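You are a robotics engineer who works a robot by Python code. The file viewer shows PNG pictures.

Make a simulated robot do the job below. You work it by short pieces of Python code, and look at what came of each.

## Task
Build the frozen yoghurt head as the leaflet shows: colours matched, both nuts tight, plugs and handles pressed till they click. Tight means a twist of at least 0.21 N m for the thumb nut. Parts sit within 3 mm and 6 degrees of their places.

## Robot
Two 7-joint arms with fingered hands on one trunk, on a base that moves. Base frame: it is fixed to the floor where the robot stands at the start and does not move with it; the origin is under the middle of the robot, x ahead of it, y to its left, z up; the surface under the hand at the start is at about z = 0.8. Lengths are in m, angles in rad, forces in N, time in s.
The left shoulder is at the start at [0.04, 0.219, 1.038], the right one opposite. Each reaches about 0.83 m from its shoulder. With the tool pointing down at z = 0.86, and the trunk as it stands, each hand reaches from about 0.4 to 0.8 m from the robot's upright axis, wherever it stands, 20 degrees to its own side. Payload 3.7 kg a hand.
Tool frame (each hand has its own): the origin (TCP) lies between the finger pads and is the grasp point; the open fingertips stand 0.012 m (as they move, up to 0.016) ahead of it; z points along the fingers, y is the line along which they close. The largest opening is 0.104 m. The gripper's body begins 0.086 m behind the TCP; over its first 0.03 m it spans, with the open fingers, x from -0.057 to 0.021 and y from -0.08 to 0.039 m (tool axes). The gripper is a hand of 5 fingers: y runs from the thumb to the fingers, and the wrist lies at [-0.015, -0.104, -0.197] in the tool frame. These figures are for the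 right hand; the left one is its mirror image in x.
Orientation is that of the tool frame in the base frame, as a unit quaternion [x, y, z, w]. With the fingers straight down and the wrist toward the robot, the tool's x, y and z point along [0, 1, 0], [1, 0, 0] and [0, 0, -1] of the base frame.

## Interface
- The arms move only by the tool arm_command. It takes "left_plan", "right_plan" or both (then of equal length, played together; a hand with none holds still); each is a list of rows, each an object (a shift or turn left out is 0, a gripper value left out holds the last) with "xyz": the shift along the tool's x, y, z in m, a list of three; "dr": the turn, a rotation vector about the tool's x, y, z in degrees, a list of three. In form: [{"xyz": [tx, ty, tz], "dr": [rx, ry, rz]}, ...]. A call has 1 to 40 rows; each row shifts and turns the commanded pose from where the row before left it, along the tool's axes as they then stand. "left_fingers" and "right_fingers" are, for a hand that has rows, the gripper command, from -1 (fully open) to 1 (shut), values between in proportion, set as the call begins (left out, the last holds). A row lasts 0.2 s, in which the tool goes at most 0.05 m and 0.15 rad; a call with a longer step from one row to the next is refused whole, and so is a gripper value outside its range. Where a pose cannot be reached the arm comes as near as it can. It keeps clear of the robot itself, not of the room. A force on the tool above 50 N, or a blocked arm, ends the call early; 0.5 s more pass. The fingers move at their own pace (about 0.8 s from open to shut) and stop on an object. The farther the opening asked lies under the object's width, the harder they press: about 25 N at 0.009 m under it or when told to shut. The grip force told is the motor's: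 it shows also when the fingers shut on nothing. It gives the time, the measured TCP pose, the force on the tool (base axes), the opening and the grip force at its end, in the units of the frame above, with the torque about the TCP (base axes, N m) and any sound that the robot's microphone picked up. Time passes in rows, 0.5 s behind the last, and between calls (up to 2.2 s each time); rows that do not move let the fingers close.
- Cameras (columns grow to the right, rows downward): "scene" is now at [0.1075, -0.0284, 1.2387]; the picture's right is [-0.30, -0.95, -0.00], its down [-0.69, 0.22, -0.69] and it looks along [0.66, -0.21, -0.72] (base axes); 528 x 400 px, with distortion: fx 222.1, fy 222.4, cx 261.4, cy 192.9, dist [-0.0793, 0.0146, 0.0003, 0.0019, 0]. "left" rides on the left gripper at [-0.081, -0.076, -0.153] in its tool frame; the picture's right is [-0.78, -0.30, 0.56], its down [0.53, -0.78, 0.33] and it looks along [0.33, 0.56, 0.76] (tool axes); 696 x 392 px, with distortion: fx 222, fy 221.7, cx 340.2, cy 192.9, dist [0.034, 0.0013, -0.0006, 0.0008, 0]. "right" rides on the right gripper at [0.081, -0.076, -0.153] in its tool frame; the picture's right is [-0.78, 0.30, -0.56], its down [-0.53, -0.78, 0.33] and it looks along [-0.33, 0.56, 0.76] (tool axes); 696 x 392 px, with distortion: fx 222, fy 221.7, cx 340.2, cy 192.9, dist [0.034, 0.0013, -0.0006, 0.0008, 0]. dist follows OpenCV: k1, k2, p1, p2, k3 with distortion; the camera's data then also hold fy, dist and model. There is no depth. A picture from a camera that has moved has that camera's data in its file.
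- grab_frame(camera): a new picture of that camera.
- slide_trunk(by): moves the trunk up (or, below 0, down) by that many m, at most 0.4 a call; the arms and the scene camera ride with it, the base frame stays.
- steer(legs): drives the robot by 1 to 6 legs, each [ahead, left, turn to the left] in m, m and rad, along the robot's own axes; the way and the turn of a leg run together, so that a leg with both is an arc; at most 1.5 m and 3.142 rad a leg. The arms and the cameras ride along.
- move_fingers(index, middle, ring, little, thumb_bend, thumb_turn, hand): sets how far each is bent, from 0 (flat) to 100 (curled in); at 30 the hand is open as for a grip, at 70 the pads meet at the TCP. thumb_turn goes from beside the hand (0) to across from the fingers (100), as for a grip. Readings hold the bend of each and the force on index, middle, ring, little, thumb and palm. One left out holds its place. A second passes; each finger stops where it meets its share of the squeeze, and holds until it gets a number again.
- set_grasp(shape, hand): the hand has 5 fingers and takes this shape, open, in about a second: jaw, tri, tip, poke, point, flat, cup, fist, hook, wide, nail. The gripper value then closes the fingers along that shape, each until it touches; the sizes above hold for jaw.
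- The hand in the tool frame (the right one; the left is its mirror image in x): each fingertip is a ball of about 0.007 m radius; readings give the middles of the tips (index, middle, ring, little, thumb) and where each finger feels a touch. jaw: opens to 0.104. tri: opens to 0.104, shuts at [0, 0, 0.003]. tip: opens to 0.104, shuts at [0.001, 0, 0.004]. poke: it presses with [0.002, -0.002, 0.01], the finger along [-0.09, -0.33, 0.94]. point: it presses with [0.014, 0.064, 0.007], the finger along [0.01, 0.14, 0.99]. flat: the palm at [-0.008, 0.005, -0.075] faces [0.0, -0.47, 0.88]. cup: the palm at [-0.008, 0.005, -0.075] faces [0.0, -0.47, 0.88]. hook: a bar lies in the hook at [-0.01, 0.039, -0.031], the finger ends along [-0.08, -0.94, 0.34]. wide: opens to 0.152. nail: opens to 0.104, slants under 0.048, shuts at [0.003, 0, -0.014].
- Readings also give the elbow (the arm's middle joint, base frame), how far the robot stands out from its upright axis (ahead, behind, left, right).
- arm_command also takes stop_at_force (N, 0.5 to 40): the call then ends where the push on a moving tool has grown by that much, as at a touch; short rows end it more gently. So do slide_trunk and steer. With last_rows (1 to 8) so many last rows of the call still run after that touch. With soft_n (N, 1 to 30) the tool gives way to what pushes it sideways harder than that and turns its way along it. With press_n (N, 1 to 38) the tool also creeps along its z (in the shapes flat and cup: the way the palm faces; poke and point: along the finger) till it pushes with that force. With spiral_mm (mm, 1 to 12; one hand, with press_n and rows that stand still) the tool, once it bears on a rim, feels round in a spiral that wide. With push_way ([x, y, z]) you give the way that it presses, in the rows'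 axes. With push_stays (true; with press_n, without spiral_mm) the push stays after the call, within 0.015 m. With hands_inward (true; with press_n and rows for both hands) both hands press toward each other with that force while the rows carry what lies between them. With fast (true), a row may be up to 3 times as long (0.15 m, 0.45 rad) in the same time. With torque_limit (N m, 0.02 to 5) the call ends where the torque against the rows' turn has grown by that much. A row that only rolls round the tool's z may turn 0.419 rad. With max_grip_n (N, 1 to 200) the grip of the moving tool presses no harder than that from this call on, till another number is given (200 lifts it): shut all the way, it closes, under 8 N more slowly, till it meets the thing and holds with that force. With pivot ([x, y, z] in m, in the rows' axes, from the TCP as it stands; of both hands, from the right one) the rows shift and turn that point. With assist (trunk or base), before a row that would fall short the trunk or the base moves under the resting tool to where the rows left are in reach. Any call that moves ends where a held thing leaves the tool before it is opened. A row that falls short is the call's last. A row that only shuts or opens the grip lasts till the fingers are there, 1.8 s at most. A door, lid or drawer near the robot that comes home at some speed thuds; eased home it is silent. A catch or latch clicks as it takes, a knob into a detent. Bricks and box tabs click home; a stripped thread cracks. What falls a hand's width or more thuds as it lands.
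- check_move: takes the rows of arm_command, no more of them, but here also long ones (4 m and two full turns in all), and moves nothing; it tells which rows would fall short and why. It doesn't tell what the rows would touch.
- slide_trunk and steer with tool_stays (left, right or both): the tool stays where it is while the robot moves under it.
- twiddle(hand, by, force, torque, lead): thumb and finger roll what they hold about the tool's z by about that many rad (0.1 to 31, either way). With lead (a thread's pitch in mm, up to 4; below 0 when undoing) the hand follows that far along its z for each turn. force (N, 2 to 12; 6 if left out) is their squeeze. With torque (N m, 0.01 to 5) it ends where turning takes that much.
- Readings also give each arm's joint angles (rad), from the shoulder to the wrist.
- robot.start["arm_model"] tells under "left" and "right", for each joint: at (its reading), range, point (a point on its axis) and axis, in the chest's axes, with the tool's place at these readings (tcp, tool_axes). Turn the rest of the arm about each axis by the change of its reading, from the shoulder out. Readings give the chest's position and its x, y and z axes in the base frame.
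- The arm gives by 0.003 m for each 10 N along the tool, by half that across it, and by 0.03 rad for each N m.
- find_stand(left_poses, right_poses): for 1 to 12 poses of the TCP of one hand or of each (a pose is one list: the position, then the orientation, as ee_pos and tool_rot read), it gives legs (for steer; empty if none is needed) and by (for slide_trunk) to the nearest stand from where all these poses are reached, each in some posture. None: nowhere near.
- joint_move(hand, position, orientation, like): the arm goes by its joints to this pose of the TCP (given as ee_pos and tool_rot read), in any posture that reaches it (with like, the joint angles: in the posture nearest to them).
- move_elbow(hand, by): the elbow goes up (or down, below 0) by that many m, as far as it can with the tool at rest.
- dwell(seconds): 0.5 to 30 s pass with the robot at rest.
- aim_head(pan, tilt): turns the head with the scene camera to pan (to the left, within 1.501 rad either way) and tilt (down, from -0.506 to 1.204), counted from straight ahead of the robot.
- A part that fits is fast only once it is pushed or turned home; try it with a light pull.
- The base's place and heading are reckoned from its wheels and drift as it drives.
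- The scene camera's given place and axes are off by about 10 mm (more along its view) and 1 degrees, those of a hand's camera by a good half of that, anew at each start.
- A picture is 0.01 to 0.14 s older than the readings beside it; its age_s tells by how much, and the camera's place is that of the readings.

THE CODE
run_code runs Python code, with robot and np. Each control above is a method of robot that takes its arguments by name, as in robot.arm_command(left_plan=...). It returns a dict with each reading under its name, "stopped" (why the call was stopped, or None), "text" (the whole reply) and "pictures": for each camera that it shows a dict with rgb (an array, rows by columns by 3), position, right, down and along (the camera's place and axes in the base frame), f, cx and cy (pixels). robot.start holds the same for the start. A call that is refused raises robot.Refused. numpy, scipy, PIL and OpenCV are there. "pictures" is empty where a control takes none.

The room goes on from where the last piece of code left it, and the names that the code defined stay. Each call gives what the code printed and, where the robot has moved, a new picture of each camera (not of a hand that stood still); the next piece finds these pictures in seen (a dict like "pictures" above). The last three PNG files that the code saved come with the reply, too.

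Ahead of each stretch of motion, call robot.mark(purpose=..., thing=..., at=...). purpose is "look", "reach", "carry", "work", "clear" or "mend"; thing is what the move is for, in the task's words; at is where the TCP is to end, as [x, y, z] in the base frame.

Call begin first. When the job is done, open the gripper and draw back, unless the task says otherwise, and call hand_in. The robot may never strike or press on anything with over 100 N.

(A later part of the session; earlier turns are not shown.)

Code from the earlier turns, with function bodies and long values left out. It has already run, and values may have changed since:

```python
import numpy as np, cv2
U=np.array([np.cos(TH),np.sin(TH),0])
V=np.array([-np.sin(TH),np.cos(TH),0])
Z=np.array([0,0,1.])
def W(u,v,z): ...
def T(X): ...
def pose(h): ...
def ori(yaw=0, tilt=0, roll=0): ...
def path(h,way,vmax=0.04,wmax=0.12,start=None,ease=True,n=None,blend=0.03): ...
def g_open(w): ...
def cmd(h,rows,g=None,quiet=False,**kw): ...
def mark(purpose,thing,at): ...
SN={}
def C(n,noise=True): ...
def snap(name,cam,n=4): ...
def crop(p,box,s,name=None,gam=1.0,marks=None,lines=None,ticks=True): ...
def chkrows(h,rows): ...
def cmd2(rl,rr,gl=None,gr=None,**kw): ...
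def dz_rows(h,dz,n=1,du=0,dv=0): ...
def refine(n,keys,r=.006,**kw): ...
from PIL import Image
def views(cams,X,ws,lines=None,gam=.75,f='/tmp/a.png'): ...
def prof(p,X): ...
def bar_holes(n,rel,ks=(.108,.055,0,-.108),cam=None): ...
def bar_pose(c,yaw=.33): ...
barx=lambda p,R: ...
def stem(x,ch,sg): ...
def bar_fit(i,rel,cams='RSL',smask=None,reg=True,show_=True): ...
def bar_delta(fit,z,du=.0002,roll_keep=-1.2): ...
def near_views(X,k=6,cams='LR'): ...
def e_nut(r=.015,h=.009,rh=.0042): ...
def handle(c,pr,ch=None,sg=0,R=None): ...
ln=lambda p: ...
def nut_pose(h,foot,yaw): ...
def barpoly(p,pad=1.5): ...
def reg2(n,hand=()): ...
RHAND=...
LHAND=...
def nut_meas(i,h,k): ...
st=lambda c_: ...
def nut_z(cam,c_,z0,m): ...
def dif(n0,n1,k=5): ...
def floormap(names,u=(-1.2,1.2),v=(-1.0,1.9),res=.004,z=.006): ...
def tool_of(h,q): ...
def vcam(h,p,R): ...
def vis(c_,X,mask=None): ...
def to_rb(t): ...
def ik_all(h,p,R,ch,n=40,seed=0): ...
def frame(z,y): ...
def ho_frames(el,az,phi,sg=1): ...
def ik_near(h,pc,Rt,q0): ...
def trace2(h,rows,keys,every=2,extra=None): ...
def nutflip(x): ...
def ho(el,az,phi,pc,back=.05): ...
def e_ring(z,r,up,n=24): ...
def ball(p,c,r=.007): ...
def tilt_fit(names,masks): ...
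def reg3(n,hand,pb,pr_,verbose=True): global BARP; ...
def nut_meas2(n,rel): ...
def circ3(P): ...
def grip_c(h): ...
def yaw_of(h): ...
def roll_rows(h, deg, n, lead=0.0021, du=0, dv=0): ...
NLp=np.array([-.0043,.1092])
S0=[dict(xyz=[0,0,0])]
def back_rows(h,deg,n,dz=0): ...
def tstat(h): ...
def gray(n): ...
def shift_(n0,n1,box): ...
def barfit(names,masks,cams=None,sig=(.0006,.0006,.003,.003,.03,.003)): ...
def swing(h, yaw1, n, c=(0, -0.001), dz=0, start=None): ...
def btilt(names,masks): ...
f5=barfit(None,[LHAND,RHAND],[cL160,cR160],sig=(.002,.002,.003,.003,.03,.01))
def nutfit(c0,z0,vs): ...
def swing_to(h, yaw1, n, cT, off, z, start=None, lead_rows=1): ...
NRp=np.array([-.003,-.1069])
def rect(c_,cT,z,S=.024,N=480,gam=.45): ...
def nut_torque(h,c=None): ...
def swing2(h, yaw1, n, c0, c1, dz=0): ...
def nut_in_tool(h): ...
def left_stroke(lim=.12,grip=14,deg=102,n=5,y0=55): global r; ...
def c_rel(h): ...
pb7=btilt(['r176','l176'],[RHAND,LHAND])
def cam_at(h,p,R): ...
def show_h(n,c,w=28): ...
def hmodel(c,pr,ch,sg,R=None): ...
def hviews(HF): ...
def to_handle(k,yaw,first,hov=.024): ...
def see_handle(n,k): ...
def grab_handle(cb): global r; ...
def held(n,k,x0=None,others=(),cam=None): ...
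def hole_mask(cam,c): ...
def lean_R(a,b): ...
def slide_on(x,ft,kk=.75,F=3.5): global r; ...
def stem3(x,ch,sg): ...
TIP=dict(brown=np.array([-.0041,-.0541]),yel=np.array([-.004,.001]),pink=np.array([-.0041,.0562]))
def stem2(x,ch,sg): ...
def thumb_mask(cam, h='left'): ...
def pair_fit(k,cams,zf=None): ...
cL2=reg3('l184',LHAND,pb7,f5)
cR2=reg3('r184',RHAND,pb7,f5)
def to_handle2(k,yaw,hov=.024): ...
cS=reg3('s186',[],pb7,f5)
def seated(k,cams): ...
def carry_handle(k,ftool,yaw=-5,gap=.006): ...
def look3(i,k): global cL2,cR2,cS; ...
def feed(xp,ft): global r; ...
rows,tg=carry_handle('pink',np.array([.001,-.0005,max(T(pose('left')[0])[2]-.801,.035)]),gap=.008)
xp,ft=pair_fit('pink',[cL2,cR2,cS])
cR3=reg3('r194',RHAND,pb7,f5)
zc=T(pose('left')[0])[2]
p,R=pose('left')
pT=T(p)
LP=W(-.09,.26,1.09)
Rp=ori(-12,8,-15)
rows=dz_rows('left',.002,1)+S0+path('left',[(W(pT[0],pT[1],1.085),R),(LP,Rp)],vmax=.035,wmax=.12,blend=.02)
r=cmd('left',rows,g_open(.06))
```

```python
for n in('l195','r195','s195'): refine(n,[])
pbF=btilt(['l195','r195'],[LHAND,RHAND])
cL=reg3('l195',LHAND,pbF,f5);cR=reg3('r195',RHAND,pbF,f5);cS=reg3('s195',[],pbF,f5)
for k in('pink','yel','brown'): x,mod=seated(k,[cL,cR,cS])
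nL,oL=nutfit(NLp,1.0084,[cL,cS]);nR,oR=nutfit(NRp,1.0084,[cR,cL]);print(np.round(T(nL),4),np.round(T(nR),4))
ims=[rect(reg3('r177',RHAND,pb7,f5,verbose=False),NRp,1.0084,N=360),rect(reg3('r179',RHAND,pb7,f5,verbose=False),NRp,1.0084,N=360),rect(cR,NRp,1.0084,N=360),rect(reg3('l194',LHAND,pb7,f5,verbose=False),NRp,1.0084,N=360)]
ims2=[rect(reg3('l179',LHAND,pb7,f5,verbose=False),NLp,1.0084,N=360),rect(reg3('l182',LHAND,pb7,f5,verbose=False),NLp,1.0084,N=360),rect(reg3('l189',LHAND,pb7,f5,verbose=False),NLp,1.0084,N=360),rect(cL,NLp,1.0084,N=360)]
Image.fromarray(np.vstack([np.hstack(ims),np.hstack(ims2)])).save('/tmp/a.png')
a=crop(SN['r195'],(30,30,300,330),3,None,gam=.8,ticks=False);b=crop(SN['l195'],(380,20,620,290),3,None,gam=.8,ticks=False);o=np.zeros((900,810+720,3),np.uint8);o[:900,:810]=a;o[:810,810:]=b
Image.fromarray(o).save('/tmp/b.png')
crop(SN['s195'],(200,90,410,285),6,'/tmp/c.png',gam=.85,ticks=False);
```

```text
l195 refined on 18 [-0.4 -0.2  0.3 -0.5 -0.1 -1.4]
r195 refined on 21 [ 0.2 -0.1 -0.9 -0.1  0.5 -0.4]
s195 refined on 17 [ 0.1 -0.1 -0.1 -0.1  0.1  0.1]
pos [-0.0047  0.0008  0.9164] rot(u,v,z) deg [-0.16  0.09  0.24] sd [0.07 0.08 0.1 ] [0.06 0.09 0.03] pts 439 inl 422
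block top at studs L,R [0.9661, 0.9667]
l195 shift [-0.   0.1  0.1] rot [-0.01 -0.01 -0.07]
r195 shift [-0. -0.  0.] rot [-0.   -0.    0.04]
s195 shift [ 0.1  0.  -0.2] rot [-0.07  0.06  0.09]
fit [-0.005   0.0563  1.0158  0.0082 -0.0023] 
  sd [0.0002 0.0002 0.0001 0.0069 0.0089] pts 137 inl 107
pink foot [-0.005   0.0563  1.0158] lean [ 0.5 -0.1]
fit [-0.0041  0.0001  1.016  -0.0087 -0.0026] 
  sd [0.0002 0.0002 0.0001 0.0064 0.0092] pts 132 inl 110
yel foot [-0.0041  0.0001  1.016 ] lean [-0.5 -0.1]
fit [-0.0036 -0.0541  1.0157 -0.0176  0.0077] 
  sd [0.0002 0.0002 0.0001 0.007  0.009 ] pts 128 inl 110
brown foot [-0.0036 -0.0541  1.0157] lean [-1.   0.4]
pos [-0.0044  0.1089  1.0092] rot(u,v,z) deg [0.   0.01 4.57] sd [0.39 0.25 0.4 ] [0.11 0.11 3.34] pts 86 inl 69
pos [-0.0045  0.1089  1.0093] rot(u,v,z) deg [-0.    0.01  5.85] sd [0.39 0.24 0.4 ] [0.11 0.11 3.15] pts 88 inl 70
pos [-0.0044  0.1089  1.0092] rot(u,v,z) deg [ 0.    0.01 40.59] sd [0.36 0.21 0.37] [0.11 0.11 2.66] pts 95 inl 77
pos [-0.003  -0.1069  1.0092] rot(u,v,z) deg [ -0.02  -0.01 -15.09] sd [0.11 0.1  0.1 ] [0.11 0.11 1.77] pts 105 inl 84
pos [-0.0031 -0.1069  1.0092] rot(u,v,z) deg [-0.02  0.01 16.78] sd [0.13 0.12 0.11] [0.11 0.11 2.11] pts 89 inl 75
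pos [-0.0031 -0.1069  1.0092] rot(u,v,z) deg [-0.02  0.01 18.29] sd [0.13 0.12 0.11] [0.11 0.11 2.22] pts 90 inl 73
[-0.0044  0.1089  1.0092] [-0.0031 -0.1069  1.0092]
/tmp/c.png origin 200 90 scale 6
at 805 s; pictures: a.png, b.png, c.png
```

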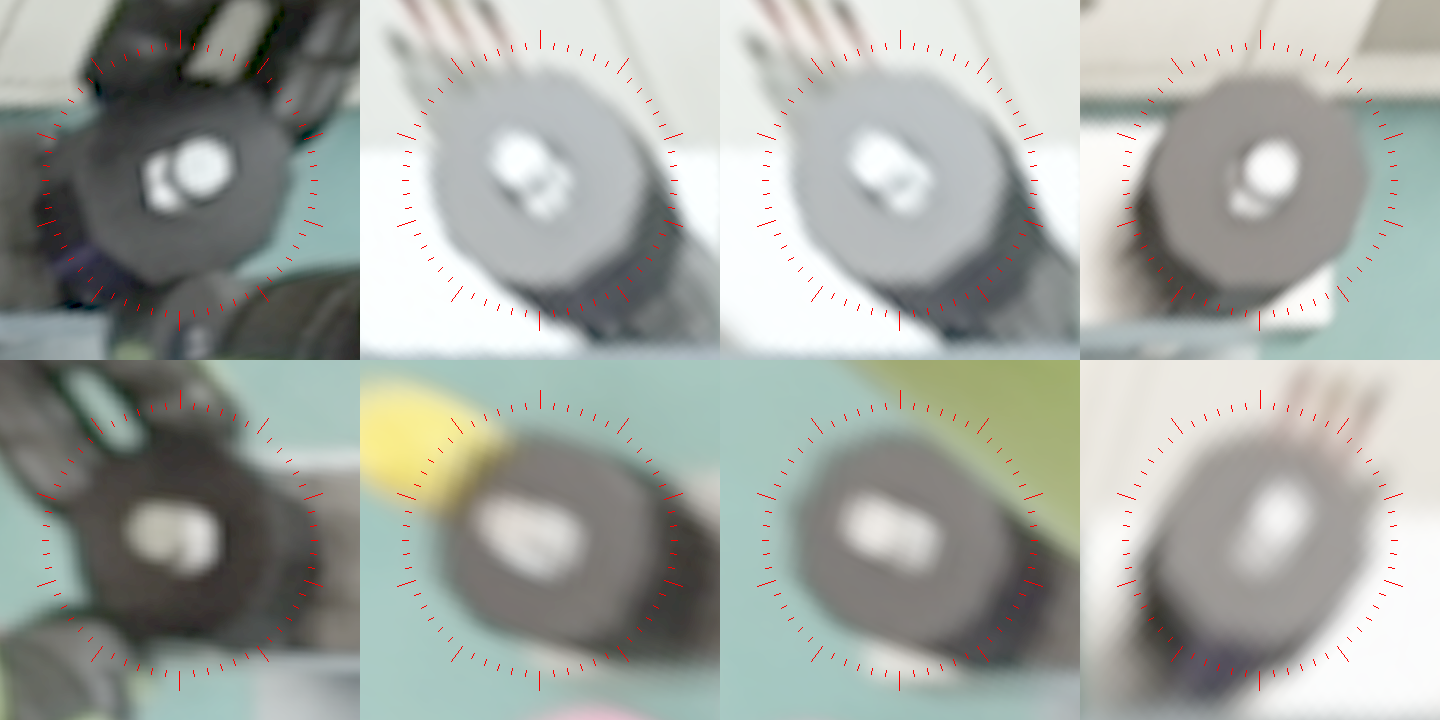

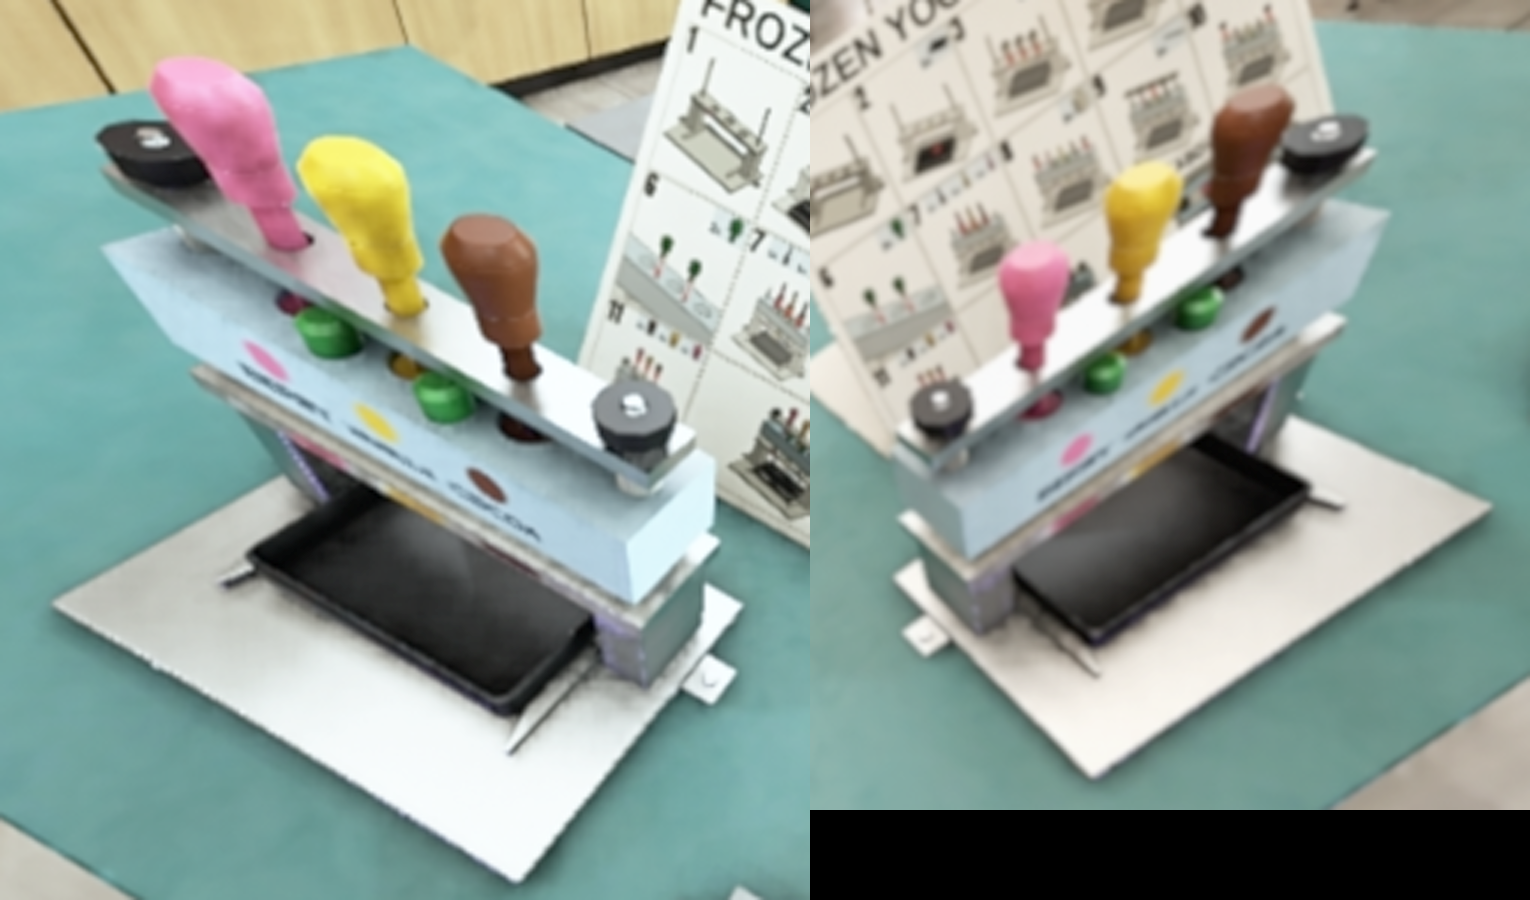

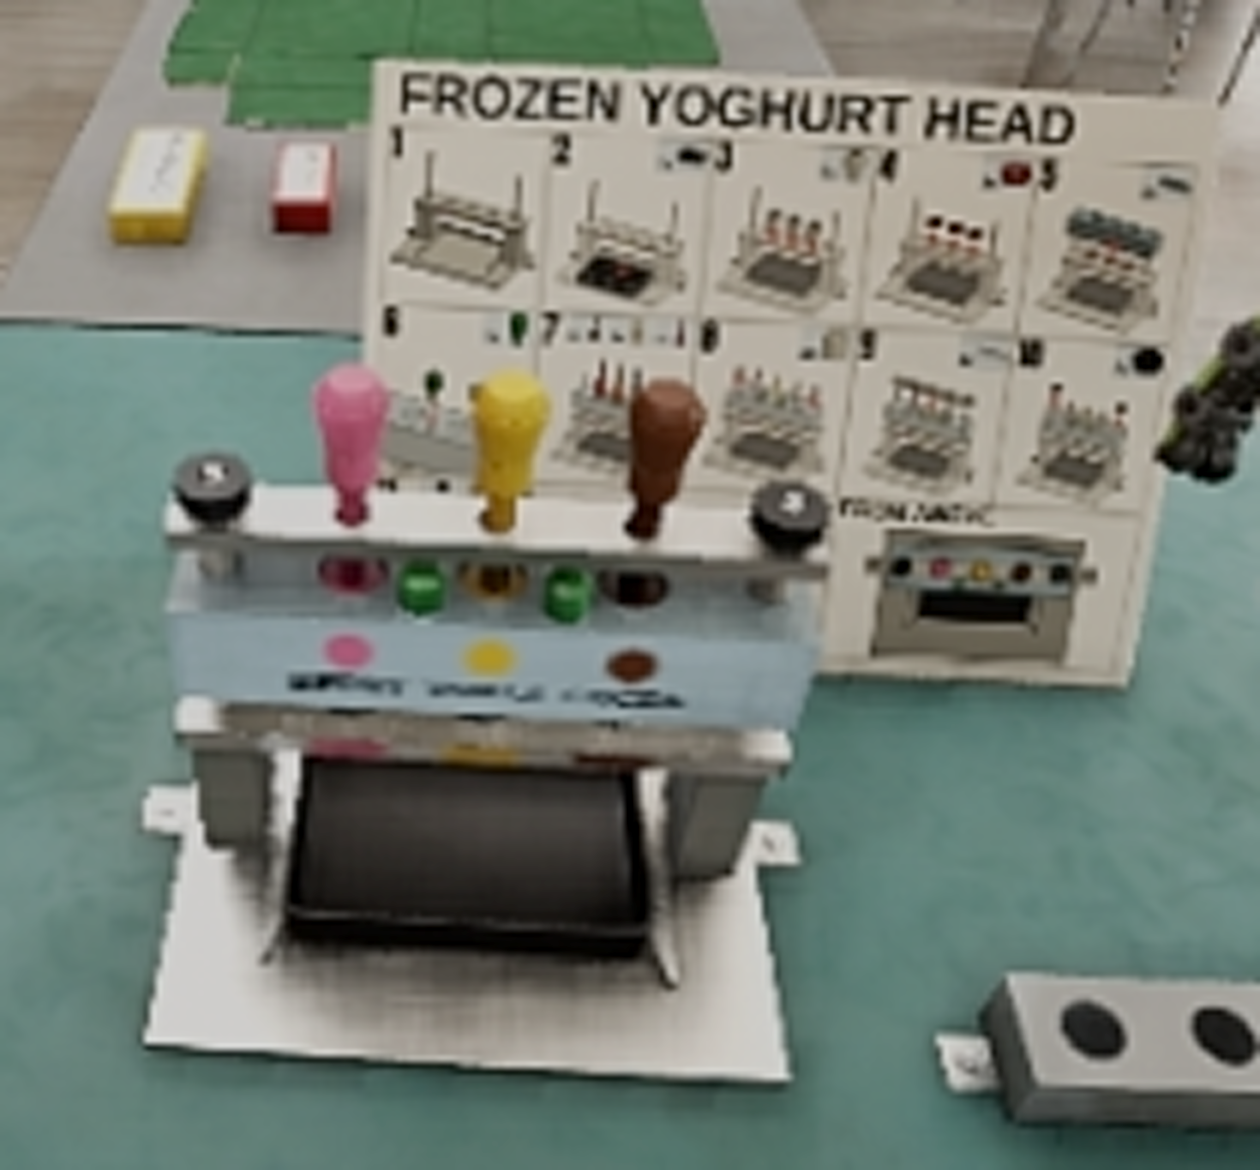

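```python
pr_,Rr_=pose('right');pl_,Rl_=pose('left');RP2=pr_-U*.04-V*.04+Z*.03;LP2=pl_-U*.025+V*.02
rr=path('right',[(RP2,ori(2,8,18))],n=4);rl=path('left',[(LP2,Rl_)],n=4)
t=robot.check_move(left_plan=rl,right_plan=rr)['text'];print(t[:200])
if t.startswith('every'):
    mark('clear','frozen yoghurt head',RP2)
    r=cmd2(rl,rr,-1,-1)
```

```text
every row is in reach
left fingertips at the last pose, as now bent (base frame): [[0.463, 0.217, 1.095], [0.471, 0.232, 1.091], [0.44, 0.282, 1.137], [0.443, 0.294, 1.141], [0.401, 0.258, 1.084]]
rig
left T [-0.1154  0.2815  1.0912] F [-0.5, 0.0, 0.0] M [0.01, 0.0, 0.0] w 0.0987 gf 0.0 ff [0.0, 0.1, 0.1, 0.1, 0.1, 0.0]
right T [-0.0796 -0.2884  1.0762] F [0.0, 0.5, 0.3] M [0.01, 0.01, 0.02] w 0.0976 gf 0.1 ff [0.0, 0.1, 0.0, 0.1, 0.0, 0.0]
stopped: None | time: 807.0 | left joints allow a turn about the tool's z of: [3.491, -2.618] | right joints allow a turn about the tool's z of: [5.585, -0.349]
at 807 s; pictures: scene, right, left
```

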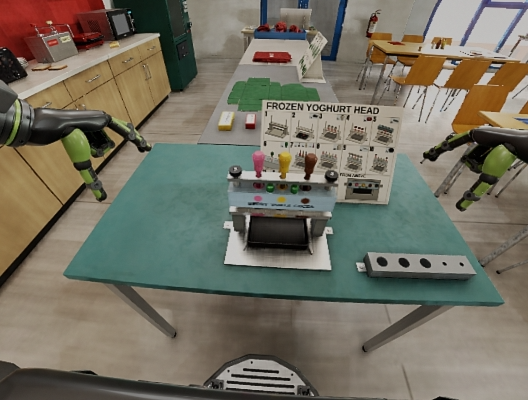

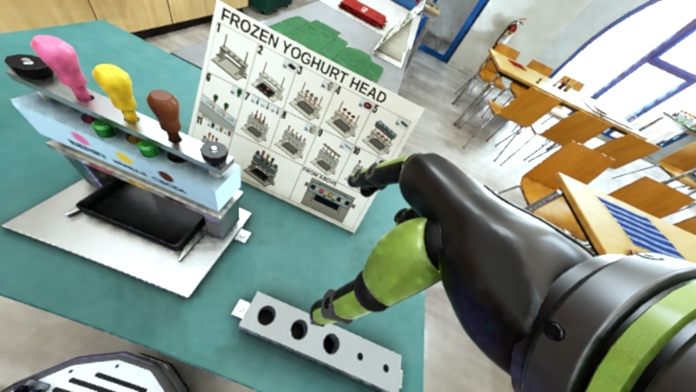

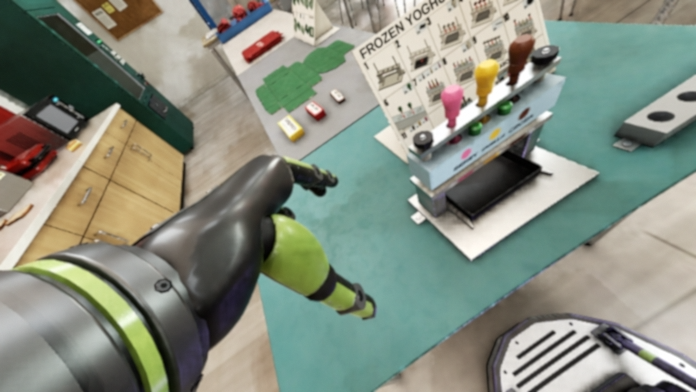

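Request:
hand_in()

```text
Handed in.
```

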